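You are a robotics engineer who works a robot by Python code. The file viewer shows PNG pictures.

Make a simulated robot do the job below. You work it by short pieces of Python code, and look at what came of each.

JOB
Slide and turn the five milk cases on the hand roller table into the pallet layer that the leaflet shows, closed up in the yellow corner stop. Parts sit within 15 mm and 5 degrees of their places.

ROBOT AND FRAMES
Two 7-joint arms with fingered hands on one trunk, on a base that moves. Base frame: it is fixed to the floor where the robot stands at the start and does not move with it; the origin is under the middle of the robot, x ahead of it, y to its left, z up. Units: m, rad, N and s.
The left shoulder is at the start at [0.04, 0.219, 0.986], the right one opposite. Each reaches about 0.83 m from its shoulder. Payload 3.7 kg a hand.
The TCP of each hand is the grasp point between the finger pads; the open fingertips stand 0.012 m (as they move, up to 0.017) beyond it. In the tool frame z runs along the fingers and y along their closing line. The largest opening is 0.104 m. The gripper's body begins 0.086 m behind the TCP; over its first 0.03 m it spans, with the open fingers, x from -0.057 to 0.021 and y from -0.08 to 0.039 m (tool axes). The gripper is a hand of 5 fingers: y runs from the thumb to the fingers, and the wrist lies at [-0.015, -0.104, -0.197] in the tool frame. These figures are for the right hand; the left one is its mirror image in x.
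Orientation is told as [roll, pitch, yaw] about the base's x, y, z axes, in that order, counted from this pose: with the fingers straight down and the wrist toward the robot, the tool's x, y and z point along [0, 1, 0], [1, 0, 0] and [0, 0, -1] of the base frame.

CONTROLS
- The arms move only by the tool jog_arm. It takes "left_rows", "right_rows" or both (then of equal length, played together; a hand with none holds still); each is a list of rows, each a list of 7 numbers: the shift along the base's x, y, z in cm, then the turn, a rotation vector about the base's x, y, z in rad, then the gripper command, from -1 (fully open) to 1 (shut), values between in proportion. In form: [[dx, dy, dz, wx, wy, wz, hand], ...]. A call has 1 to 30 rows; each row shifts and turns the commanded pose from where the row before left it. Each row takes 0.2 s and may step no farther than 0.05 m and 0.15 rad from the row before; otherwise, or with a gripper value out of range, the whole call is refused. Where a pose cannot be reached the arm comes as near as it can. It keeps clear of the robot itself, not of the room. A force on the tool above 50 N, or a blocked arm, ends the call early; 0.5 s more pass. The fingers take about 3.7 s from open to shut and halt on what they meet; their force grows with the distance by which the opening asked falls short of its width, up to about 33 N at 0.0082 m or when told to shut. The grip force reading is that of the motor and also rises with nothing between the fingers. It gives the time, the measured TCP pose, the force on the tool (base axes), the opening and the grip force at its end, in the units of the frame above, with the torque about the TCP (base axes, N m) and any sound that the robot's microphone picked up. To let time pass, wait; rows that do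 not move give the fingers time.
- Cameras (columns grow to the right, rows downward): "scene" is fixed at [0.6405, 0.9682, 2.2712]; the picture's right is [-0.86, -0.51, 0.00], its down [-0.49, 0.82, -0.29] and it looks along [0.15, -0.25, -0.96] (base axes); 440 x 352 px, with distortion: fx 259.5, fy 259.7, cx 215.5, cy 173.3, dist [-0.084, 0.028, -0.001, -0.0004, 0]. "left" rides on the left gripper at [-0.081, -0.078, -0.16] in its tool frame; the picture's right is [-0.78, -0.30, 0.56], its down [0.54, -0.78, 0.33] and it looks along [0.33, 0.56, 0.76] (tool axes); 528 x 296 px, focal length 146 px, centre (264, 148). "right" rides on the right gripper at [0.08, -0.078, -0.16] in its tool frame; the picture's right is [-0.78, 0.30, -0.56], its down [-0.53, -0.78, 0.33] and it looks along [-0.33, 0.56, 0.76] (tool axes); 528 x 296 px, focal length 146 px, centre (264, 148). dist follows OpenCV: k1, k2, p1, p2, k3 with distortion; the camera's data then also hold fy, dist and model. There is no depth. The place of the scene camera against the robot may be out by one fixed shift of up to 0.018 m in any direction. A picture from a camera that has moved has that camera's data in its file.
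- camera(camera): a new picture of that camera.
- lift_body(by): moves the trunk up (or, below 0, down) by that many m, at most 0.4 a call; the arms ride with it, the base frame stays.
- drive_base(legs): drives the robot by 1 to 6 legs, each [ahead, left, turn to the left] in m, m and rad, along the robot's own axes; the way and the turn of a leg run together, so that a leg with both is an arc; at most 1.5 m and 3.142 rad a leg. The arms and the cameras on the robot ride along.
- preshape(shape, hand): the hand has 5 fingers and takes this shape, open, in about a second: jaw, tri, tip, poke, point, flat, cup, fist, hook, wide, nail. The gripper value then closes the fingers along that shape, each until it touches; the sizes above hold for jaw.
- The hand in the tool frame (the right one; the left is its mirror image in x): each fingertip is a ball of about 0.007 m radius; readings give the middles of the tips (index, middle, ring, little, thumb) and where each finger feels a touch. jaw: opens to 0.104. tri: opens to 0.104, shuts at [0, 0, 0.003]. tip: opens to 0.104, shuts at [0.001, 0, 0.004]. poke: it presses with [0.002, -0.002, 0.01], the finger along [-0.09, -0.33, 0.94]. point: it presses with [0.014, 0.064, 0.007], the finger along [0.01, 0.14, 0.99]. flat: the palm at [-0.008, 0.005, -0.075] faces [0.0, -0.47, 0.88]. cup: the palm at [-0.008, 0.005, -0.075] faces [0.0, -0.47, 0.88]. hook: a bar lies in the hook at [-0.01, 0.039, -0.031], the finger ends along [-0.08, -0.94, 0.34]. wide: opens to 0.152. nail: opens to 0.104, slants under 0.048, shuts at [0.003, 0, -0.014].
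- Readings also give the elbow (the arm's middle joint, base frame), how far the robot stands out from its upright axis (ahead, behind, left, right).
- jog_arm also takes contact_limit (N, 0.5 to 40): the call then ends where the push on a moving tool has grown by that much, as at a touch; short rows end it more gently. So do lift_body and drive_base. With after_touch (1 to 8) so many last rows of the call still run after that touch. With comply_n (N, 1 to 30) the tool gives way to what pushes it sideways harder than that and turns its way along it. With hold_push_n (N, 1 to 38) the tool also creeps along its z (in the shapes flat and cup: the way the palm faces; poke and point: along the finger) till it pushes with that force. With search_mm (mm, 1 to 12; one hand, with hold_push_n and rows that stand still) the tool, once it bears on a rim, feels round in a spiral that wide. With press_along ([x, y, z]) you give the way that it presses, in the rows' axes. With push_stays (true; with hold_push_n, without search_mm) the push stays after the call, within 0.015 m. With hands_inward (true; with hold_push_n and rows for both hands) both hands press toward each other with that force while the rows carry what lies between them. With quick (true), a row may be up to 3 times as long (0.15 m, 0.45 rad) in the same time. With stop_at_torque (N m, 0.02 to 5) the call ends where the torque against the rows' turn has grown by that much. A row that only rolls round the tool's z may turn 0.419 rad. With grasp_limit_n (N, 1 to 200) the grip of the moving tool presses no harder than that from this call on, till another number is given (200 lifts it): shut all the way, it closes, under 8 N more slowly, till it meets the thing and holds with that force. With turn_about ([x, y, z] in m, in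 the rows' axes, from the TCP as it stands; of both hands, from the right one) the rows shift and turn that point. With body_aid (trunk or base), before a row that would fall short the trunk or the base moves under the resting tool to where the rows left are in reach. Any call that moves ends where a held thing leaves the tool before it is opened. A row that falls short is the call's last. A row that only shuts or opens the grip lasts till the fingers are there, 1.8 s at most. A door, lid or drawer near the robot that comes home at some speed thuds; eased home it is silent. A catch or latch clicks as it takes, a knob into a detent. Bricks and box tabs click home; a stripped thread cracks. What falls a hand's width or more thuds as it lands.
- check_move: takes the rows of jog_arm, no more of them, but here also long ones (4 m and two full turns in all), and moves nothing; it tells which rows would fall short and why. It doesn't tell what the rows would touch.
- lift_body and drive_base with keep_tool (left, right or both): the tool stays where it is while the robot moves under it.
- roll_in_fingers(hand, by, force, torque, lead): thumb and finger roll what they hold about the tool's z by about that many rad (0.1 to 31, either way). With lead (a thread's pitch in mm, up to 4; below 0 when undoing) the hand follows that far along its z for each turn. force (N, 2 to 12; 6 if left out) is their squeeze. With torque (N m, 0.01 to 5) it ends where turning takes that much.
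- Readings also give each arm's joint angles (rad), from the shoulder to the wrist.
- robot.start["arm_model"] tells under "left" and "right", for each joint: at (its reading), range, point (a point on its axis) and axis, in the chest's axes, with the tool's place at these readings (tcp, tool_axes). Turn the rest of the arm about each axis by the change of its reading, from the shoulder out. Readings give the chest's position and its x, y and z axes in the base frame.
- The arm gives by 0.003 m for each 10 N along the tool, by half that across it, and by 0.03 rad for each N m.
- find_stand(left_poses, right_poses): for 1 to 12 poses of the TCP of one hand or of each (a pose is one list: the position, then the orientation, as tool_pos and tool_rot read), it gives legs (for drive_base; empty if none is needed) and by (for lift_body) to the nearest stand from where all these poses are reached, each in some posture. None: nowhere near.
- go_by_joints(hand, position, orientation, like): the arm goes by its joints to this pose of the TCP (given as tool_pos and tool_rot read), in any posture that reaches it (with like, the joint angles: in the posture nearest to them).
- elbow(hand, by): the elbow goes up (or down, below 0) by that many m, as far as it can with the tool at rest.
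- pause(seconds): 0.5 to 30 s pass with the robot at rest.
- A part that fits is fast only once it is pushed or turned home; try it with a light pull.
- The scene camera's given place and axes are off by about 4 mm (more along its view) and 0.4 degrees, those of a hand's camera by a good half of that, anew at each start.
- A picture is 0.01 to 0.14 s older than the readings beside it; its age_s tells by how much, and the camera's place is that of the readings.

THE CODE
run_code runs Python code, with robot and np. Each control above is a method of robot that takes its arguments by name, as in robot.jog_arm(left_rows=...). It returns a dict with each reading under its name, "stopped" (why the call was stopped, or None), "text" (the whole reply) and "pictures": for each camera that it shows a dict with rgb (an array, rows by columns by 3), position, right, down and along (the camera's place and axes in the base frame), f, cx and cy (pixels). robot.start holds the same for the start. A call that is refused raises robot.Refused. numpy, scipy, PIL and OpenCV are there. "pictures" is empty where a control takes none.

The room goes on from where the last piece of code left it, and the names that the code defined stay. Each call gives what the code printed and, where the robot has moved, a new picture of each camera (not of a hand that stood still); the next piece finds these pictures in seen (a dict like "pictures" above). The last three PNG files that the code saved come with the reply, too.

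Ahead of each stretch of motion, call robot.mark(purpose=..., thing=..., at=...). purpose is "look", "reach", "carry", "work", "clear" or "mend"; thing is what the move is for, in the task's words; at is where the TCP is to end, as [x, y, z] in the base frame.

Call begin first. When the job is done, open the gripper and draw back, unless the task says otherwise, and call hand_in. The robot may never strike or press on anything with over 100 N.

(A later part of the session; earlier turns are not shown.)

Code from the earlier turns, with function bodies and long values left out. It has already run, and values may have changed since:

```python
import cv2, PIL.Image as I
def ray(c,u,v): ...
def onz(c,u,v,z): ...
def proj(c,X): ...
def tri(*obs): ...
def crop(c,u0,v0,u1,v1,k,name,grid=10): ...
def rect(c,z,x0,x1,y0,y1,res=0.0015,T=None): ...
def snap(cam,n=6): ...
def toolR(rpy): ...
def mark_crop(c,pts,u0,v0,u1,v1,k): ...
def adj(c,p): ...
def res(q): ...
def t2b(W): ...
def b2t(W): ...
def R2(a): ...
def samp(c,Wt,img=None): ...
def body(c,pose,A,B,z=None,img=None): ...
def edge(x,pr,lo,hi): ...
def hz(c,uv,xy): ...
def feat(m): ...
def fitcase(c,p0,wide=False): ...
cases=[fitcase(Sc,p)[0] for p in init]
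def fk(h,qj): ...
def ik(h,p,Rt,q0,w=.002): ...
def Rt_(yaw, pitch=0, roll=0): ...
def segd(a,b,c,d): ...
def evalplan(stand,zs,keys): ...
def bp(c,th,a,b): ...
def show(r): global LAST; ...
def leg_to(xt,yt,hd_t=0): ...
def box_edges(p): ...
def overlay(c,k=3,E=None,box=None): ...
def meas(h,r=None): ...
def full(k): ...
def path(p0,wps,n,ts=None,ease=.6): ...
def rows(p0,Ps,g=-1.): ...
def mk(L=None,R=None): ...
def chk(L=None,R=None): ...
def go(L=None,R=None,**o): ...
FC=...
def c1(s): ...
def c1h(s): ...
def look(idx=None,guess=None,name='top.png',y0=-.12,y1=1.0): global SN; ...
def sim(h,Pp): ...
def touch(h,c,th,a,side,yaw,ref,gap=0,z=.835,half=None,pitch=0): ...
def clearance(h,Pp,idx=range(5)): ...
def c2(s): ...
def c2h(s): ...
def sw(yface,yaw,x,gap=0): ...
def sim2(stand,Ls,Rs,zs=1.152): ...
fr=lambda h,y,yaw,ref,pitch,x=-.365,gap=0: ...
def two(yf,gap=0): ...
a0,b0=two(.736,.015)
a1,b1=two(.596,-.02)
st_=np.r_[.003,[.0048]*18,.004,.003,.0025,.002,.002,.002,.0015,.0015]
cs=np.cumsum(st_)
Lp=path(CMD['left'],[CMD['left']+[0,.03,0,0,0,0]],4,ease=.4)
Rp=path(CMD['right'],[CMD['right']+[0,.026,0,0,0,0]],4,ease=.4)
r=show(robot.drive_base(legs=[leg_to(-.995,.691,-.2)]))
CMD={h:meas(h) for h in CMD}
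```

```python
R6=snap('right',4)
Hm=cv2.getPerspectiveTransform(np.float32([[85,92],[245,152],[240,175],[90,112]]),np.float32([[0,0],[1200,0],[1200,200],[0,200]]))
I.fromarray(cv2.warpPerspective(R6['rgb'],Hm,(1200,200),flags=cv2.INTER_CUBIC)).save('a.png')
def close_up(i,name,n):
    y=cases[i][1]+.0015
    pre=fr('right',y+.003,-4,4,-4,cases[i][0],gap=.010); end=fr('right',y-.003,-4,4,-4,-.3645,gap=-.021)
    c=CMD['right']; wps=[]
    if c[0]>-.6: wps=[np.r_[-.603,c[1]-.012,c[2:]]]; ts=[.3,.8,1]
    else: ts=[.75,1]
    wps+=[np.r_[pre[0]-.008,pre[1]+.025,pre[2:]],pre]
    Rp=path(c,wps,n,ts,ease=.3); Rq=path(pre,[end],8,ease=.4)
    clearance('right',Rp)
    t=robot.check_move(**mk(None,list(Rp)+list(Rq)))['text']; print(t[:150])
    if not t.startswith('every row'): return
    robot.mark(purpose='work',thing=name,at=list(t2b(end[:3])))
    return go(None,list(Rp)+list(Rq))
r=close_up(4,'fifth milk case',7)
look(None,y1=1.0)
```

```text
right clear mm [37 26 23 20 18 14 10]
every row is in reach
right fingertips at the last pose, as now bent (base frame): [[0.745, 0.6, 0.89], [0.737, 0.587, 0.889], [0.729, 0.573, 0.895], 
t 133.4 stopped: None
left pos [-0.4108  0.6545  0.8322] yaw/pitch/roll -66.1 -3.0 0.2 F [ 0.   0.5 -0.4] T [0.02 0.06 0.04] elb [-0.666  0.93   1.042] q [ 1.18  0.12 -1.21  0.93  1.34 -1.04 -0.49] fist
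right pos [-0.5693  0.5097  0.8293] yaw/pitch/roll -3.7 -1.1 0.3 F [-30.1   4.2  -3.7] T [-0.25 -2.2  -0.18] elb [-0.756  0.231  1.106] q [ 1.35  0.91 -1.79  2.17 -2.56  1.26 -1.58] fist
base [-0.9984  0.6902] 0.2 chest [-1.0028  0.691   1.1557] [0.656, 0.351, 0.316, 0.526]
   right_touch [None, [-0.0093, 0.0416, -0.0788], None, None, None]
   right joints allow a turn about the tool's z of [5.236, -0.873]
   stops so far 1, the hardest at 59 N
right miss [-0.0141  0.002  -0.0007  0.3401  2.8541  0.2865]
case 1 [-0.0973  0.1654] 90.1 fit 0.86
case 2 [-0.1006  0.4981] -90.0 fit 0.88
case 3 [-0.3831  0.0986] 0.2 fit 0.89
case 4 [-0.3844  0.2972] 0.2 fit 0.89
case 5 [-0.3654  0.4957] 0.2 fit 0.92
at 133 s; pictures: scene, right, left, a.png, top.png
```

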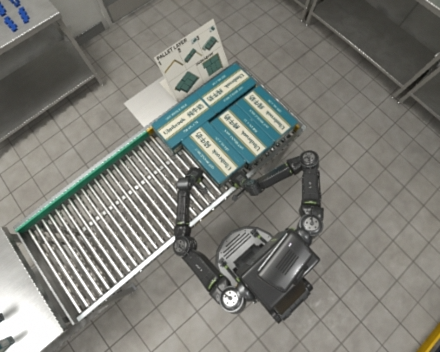

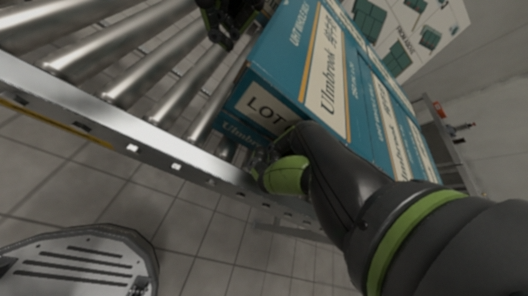

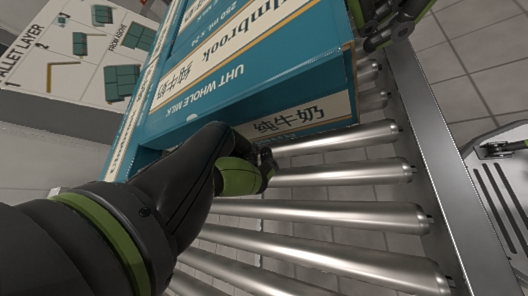

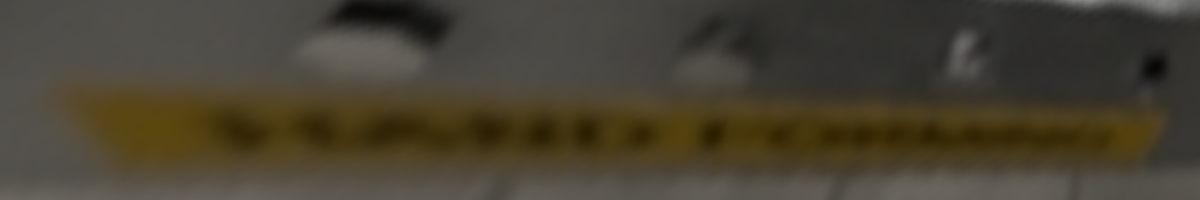

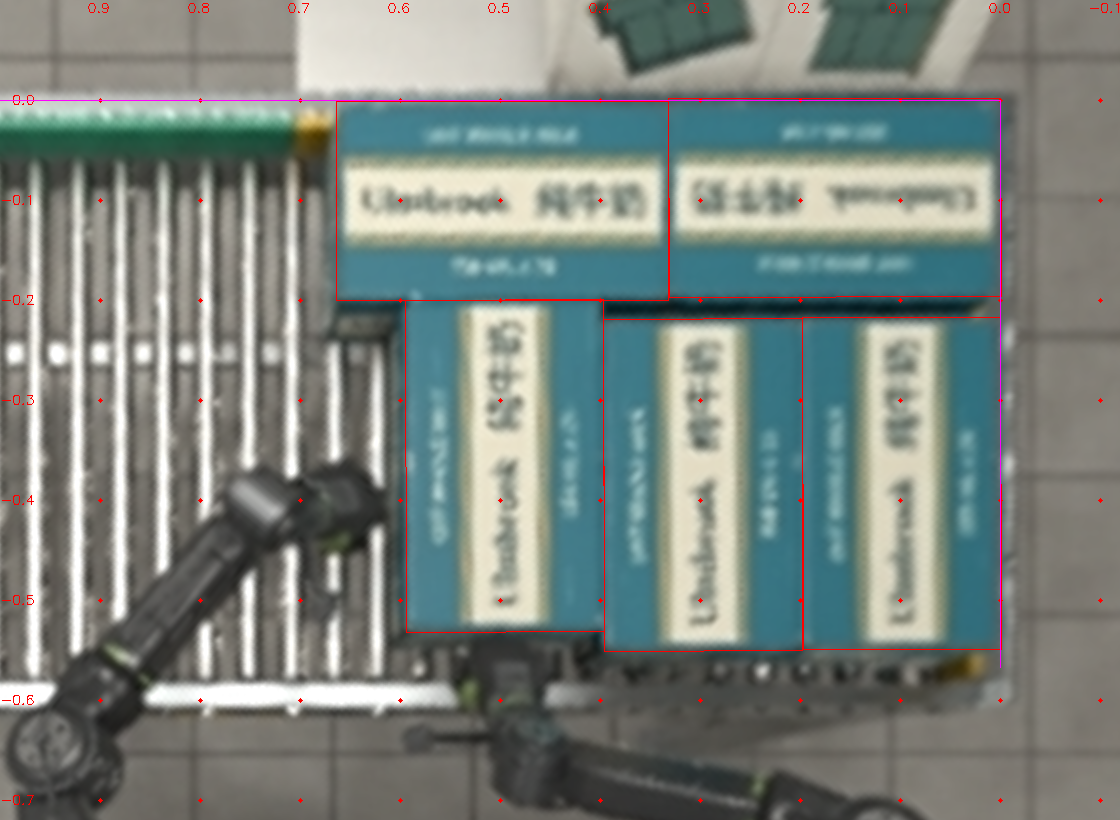

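```python
r=close_up(3,'fourth milk case',12)
look(None,y1=1.0)
if r and not r['stopped'] and abs(cases[3][0]+.365)<.005 and abs(cases[2][1]-.0986)<.004:
    r=close_up(2,'third milk case',12)
    look(None,y1=1.0)
```

```text
right clear mm [-9  4 17 25 29 25 16 17 18 16 13 10]
every row is in reach
right fingertips at the last pose, as now bent (base frame): [[0.681, 0.412, 0.89], [0.673, 0.399, 0.89], [0.665, 0.385, 0.895],
t 137.9 stopped: None
left pos [-0.4105  0.6542  0.8322] yaw/pitch/roll -66.1 -3.0 0.2 F [-0.2  0.3  0.1] T [-0.02 -0.02  0.01] elb [-0.666  0.93   1.042] q [ 1.18  0.12 -1.2   0.93  1.34 -1.04 -0.49] fist
right pos [-0.5682  0.3115  0.829 ] yaw/pitch/roll -3.9 -0.7 0.1 F [-31.8   4.5  -0.8] T [-0.45 -2.48 -0.19] elb [-0.895  0.161  1.14 ] q [ 1.39  1.43 -1.83  2.01 -2.37  0.77 -2.11] fist
base [-0.9982  0.6902] 0.2 chest [-1.0031  0.6903  1.156 ] [0.656, 0.351, 0.315, 0.598]
   right_touch [None, [-0.0092, 0.0411, -0.0786], None, None, None]
   right joints allow a turn about the tool's z of [5.585, -0.349]
   stops so far 1, the hardest at 59 N
right miss [-0.0129  0.0023 -0.001   0.0536  3.2552  0.1146]
case 1 [-0.0972  0.1654] 90.1 fit 0.86
case 2 [-0.1006  0.4982] -90.0 fit 0.88
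case 3 [-0.3831  0.0986] 0.2 fit 0.89
case 4 [-0.3651  0.2973] 0.1 fit 0.88
case 5 [-0.3653  0.4958] 0.2 fit 0.92
right clear mm [-9  4 17 26 29 25 16 17 18 16 13 10]
right hand would fall short: row 10, 12, 20 (row 10: joint 7 at its end (1 is at the shoulder); short by 0.013 m and 0.0 rad; another posture of the a
case 1 [-0.0972  0.1654] 90.1 fit 0.86
case 2 [-0.1006  0.4982] -90.0 fit 0.88
case 3 [-0.3831  0.0986] 0.2 fit 0.89
case 4 [-0.3651  0.2973] 0.1 fit 0.88
case 5 [-0.3653  0.4958] 0.2 fit 0.92
at 138 s; pictures: scene, right, top.png
```

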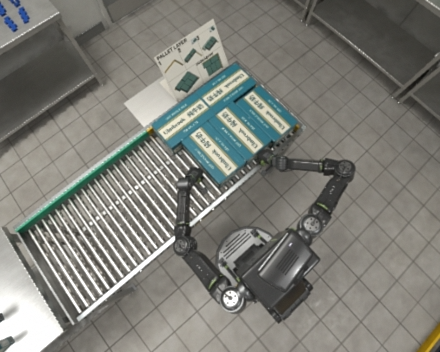

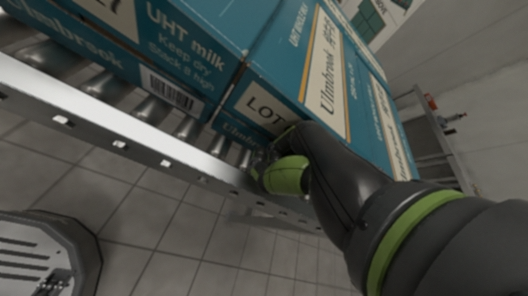

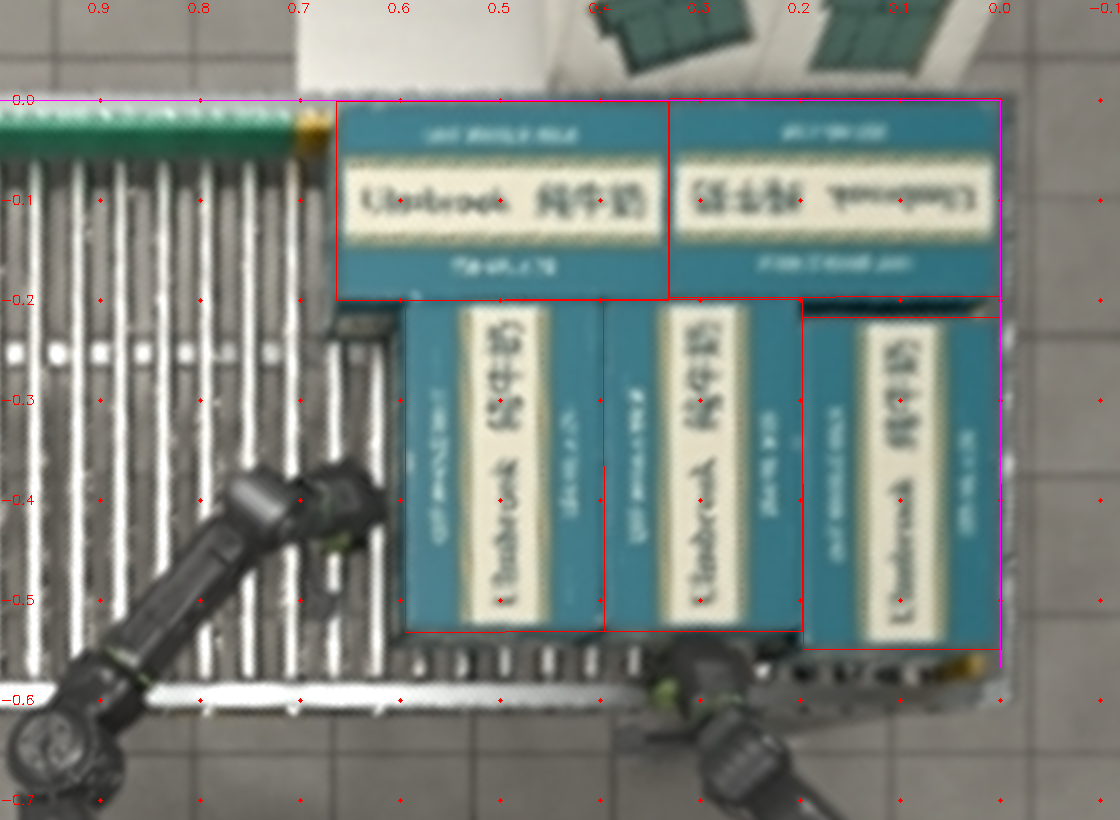

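```python
FC[3]=[.0098,.026,.011]
y=.100
pre=fr('right',y+.004,-26,3,-4,cases[2][0],gap=.010); end=fr('right',y-.001,-26,3,-4,-.3645,gap=-.023)
c=CMD['right']
Rp=path(c,[np.r_[-.603,c[1]-.012,c[2],-7,-4,0],np.r_[pre[0]-.01,pre[1]+.025,pre[2],-23,-4,0],pre],13,[.28,.8,1],ease=.3); Rq=path(pre,[end],8,ease=.4)
clearance('right',Rp)
t=robot.check_move(**mk(None,list(Rp)+list(Rq)))['text']; print(t[:200])
if t.startswith('every row'):
    robot.mark(purpose='work',thing='third milk case',at=list(t2b(end[:3])))
    r=go(None,list(Rp)+list(Rq)); look(None,y1=1.0)
```

```text
right clear mm [-9  4 17 26 30 32 19 19 19 20 17 14 10]
every row is in reach
right fingertips at the last pose, as now bent (base frame): [[0.621, 0.215, 0.89], [0.608, 0.206, 0.889], [0.596, 0.197, 0.895], [0.587, 0.188, 0.899], [0.645, 0.211, 0.85]]
t 142.6 stopped: None
left pos [-0.4112  0.6542  0.8325] yaw/pitch/roll -66.1 -3.0 0.3 F [-0.3 -0.2 -0.8] T [ 0.03 -0.01 -0.03] elb [-0.666  0.93   1.042] q [ 1.18  0.12 -1.2   0.92  1.35 -1.04 -0.5 ] fist
right pos [-0.5657  0.1032  0.8277] yaw/pitch/roll -25.8 -0.9 1.0 F [-34.4   6.3  -0.8] T [-0.48 -2.63  0.08] elb [-0.931  0.157  1.143] q [ 1.3   1.53 -1.71  1.52 -1.98  0.62 -2.42] fist
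base [-0.9984  0.6902] 0.1 chest [-1.0037  0.6894  1.1545] [0.655, 0.352, 0.315, 0.656]
   right_touch [[0.0139, 0.0357, -0.0797], None, None, None, None]
   right joints allow a turn about the tool's z of [2.094, -0.175]
   stops so far 1, the hardest at 59 N
right miss [-0.0147 -0.0008 -0.0023  0.2239  3.0833  1.0313]
case 1 [-0.0971  0.1654] 90.1 fit 0.86
case 2 [-0.1006  0.4982] -90.0 fit 0.88
case 3 [-0.3648  0.0985] 0.0 fit 0.88
case 4 [-0.365   0.2973] 0.1 fit 0.88
case 5 [-0.3653  0.4958] 0.2 fit 0.92
at 143 s; pictures: scene, right, top.png
```

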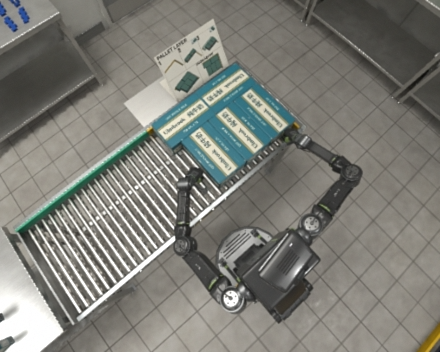

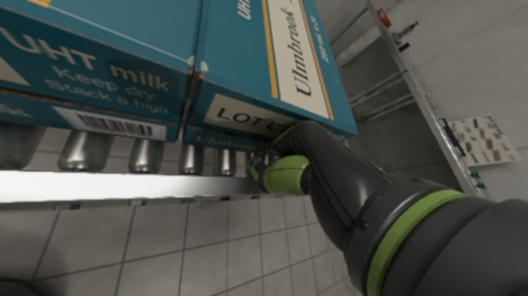

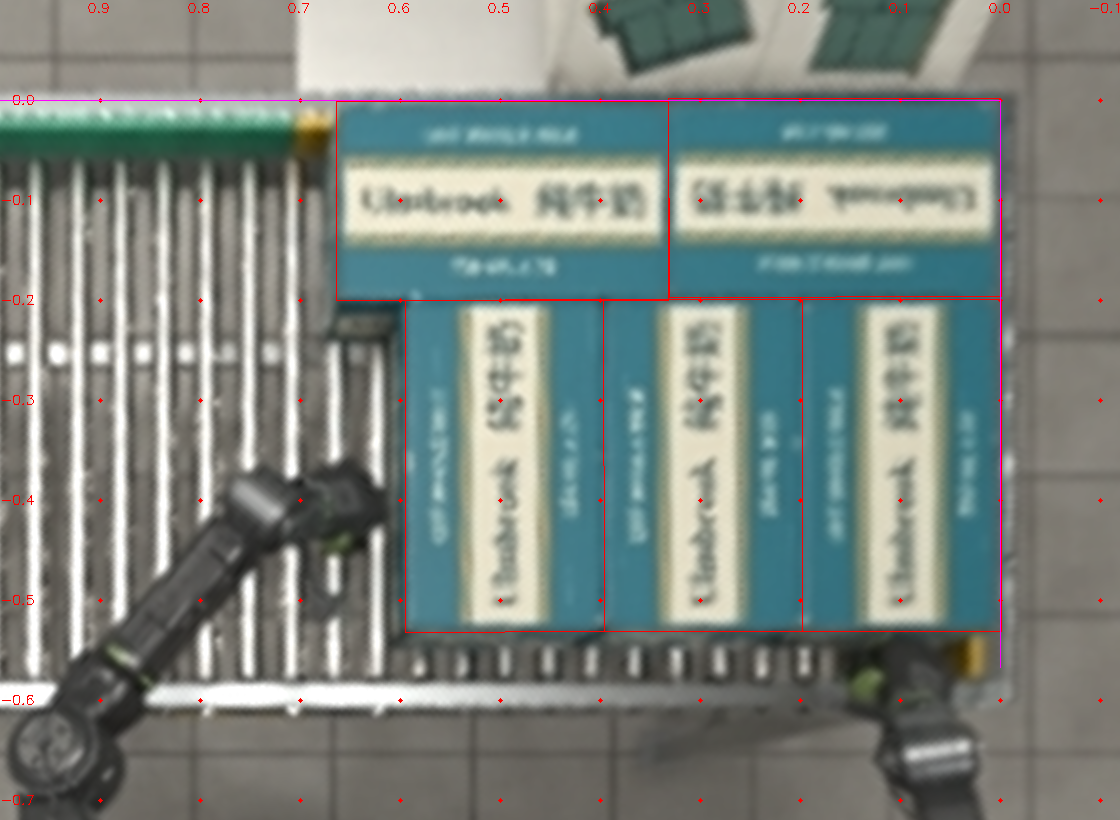

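```python
c=CMD['right']
Rp=path(c,[np.r_[-.592,c[1],c[2]+.002,c[3:]],[-.66,.15,.97,-26,-2]],12,[.33,1],ease=.5)
Lp=path(CMD['left'],[[-.425,.70,.85,-63,-3],[-.56,.84,.98,-50,-1]],12,[.28,1],ease=.5)
t=robot.check_move(**mk(Lp,Rp))['text']; print(t[:200])
if t.startswith('every row'):
    robot.mark(purpose='clear',thing='pallet layer',at=list(t2b(Rp[-1][:3])))
    r=go(Lp,Rp)
    robot.preshape(shape='jaw',hand='right'); r=show(robot.preshape(shape='jaw',hand='left'))
    print(r['left_finger_gap'],r['right_finger_gap'])
    look(None,y1=1.0)
    I.fromarray(SN['rgb']).resize((1320,1056),I.LANCZOS).save('s.png')
```

```text
every row is in reach
left fingertips at the last pose, as now bent (base frame): [[0.841, 0.912, 1.039], [0.854, 0.919, 1.038], [0.867, 0.927, 1.044], [0.878, 0.932, 1.048], [0.835, 0.886, 0.999]]
ri
t 146.1 stopped: None
left pos [-0.5605  0.8404  0.9809] yaw/pitch/roll -50.0 -1.2 -0.1 F [-0.2 -0.4 -0.2] T [ 0.01  0.03 -0.01] elb [-0.773  1.158  1.095] q [ 1.19  0.96 -1.03  2.06  1.38 -1.26  0.17] fist
right pos [-0.6606  0.1488  0.9727] yaw/pitch/roll -25.9 -2.2 0.3 F [ 0.1  0.  -0.4] T [ 0.03 -0.01 -0.02] elb [-1.049  0.169  1.171] q [ 1.46  1.92 -1.43  2.02 -1.87  1.07 -2.49] fist
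base [-0.9983  0.6902] 0.2 chest [-0.9999  0.6896  1.1569] [0.504, 0.348, 0.542, 0.609]
   left joints allow a turn about the tool's z of [3.142, -2.618]
   right joints allow a turn about the tool's z of [1.396, -0.175]
   stops so far 1, the hardest at 59 N
left miss [-0.0005  0.0004  0.0009 -0.0122 -0.2032 -0.0573]
right miss [-0.0006 -0.0012  0.0027  0.052  -0.1772  0.3438]
t 147.9 stopped: None
left pos [-0.5606  0.8405  0.9807] yaw/pitch/roll -50.0 -1.2 -0.1 F [-0.3 -0.2 -0.6] T [-0.01  0.01  0.03] elb [-0.773  1.157  1.093] q [ 1.19  0.96 -1.03  2.06  1.38 -1.26  0.16] jaw
right pos [-0.6606  0.149   0.9728] yaw/pitch/roll -26.0 -2.2 0.3 F [-0.1  0.3  0.1] T [0.03 0.   0.01] elb [-1.049  0.169  1.171] q [ 1.46  1.92 -1.43  2.02 -1.87  1.07 -2.49] jaw
base [-0.9983  0.6902] 0.2 chest [-0.9999  0.6896  1.1569] [0.514, 0.348, 0.542, 0.613]
   stops so far 1, the hardest at 59 N
0.0942 0.1034
case 1 [-0.0972  0.1654] 90.1 fit 0.86
case 2 [-0.1006  0.4982] -90.0 fit 0.88
case 3 [-0.3647  0.0985] 0.0 fit 0.88
case 4 [-0.365   0.2973] 0.1 fit 0.87
case 5 [-0.3653  0.4958] 0.2 fit 0.92
at 148 s; pictures: scene, right, left, top.png, s.png
```

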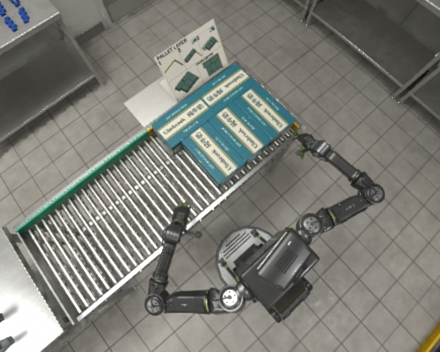

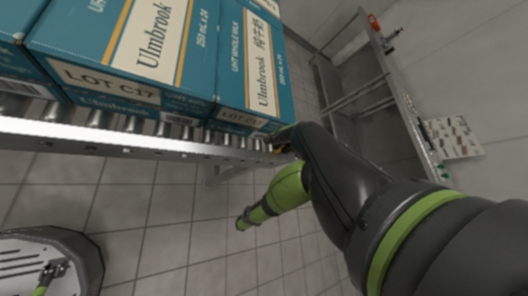

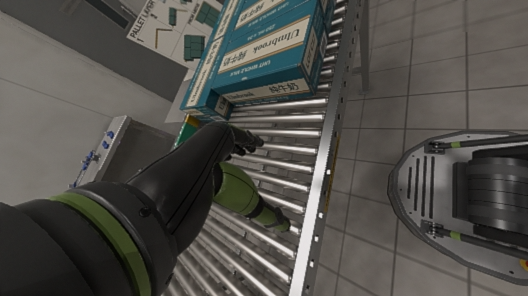

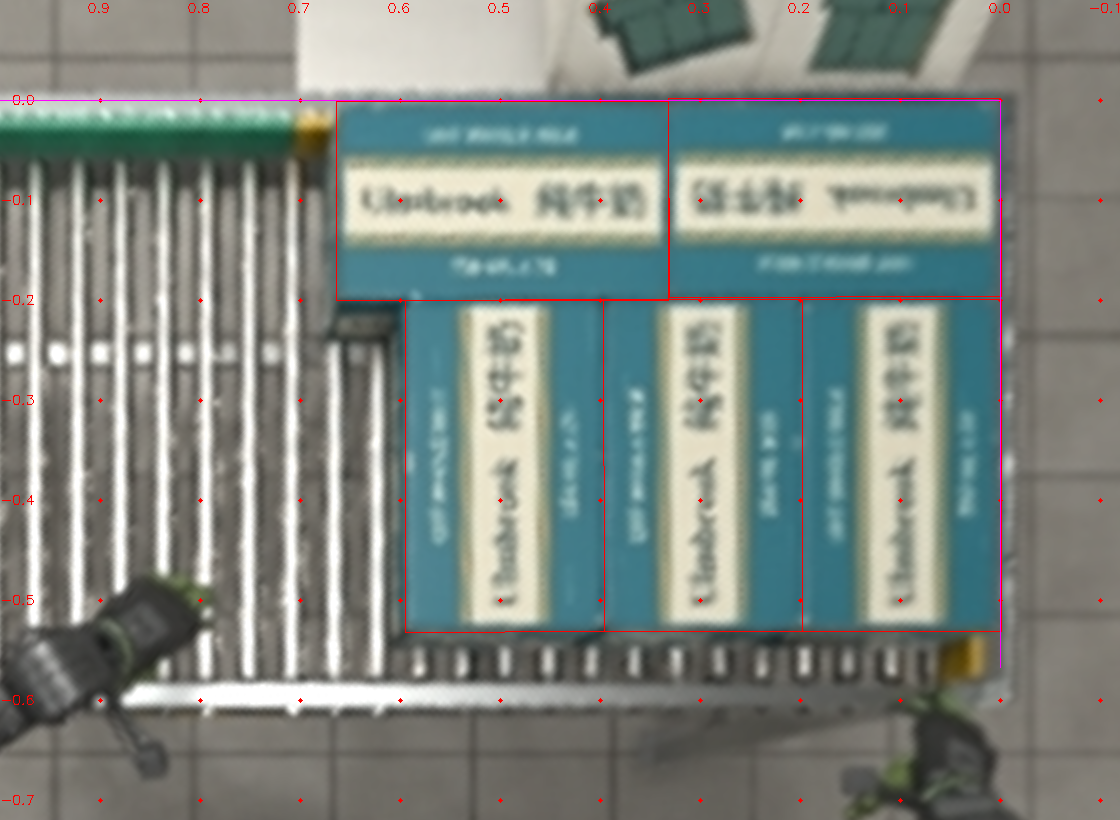

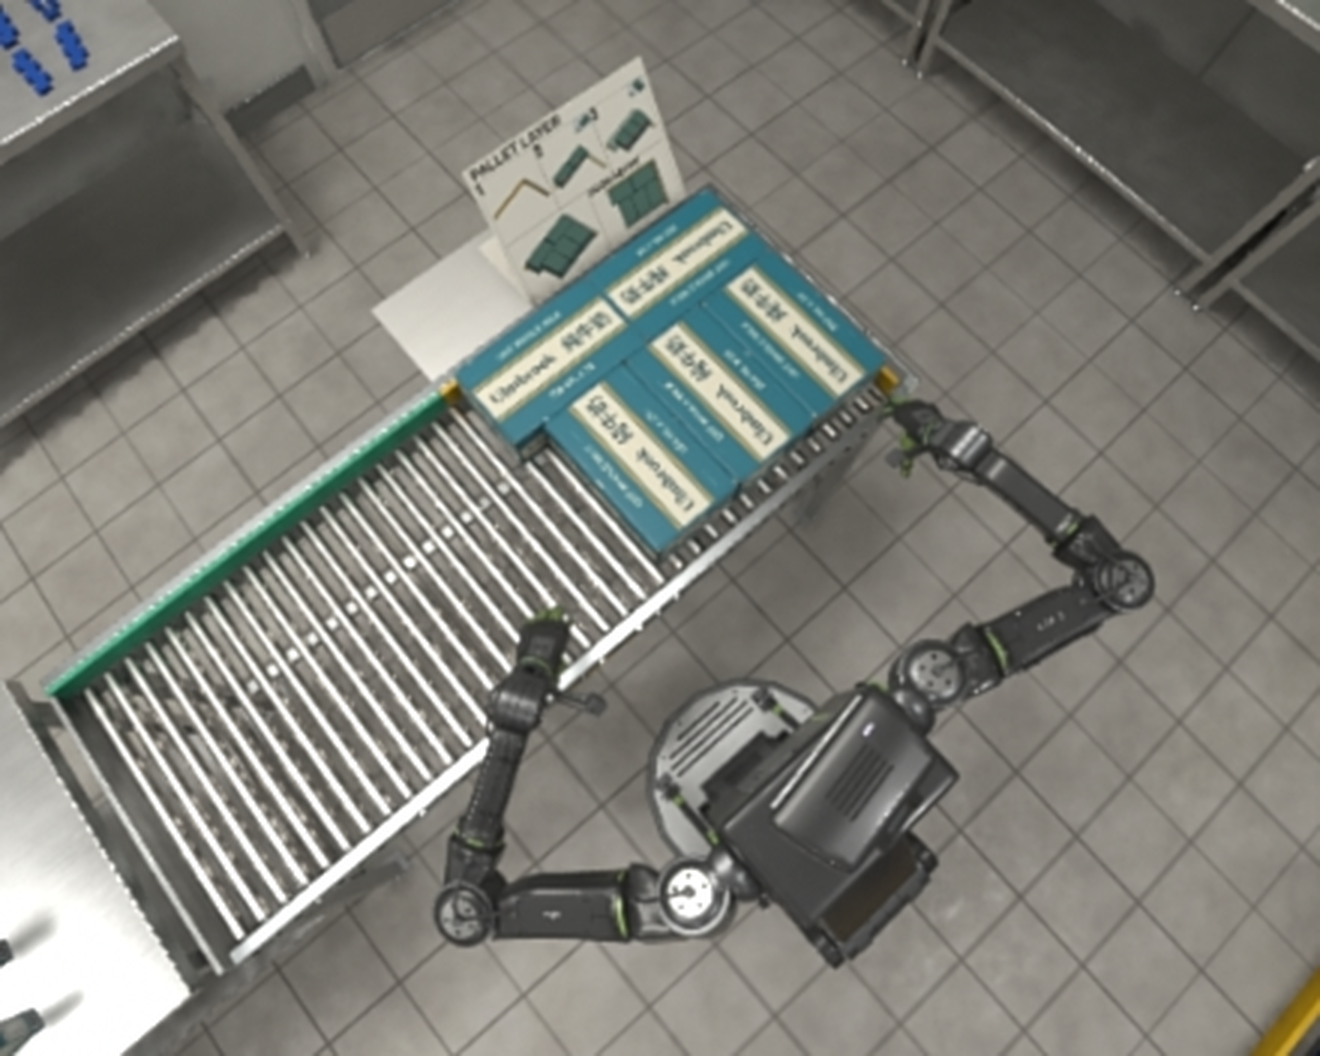

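Request:
hand_in()

```text
Handed in.
```

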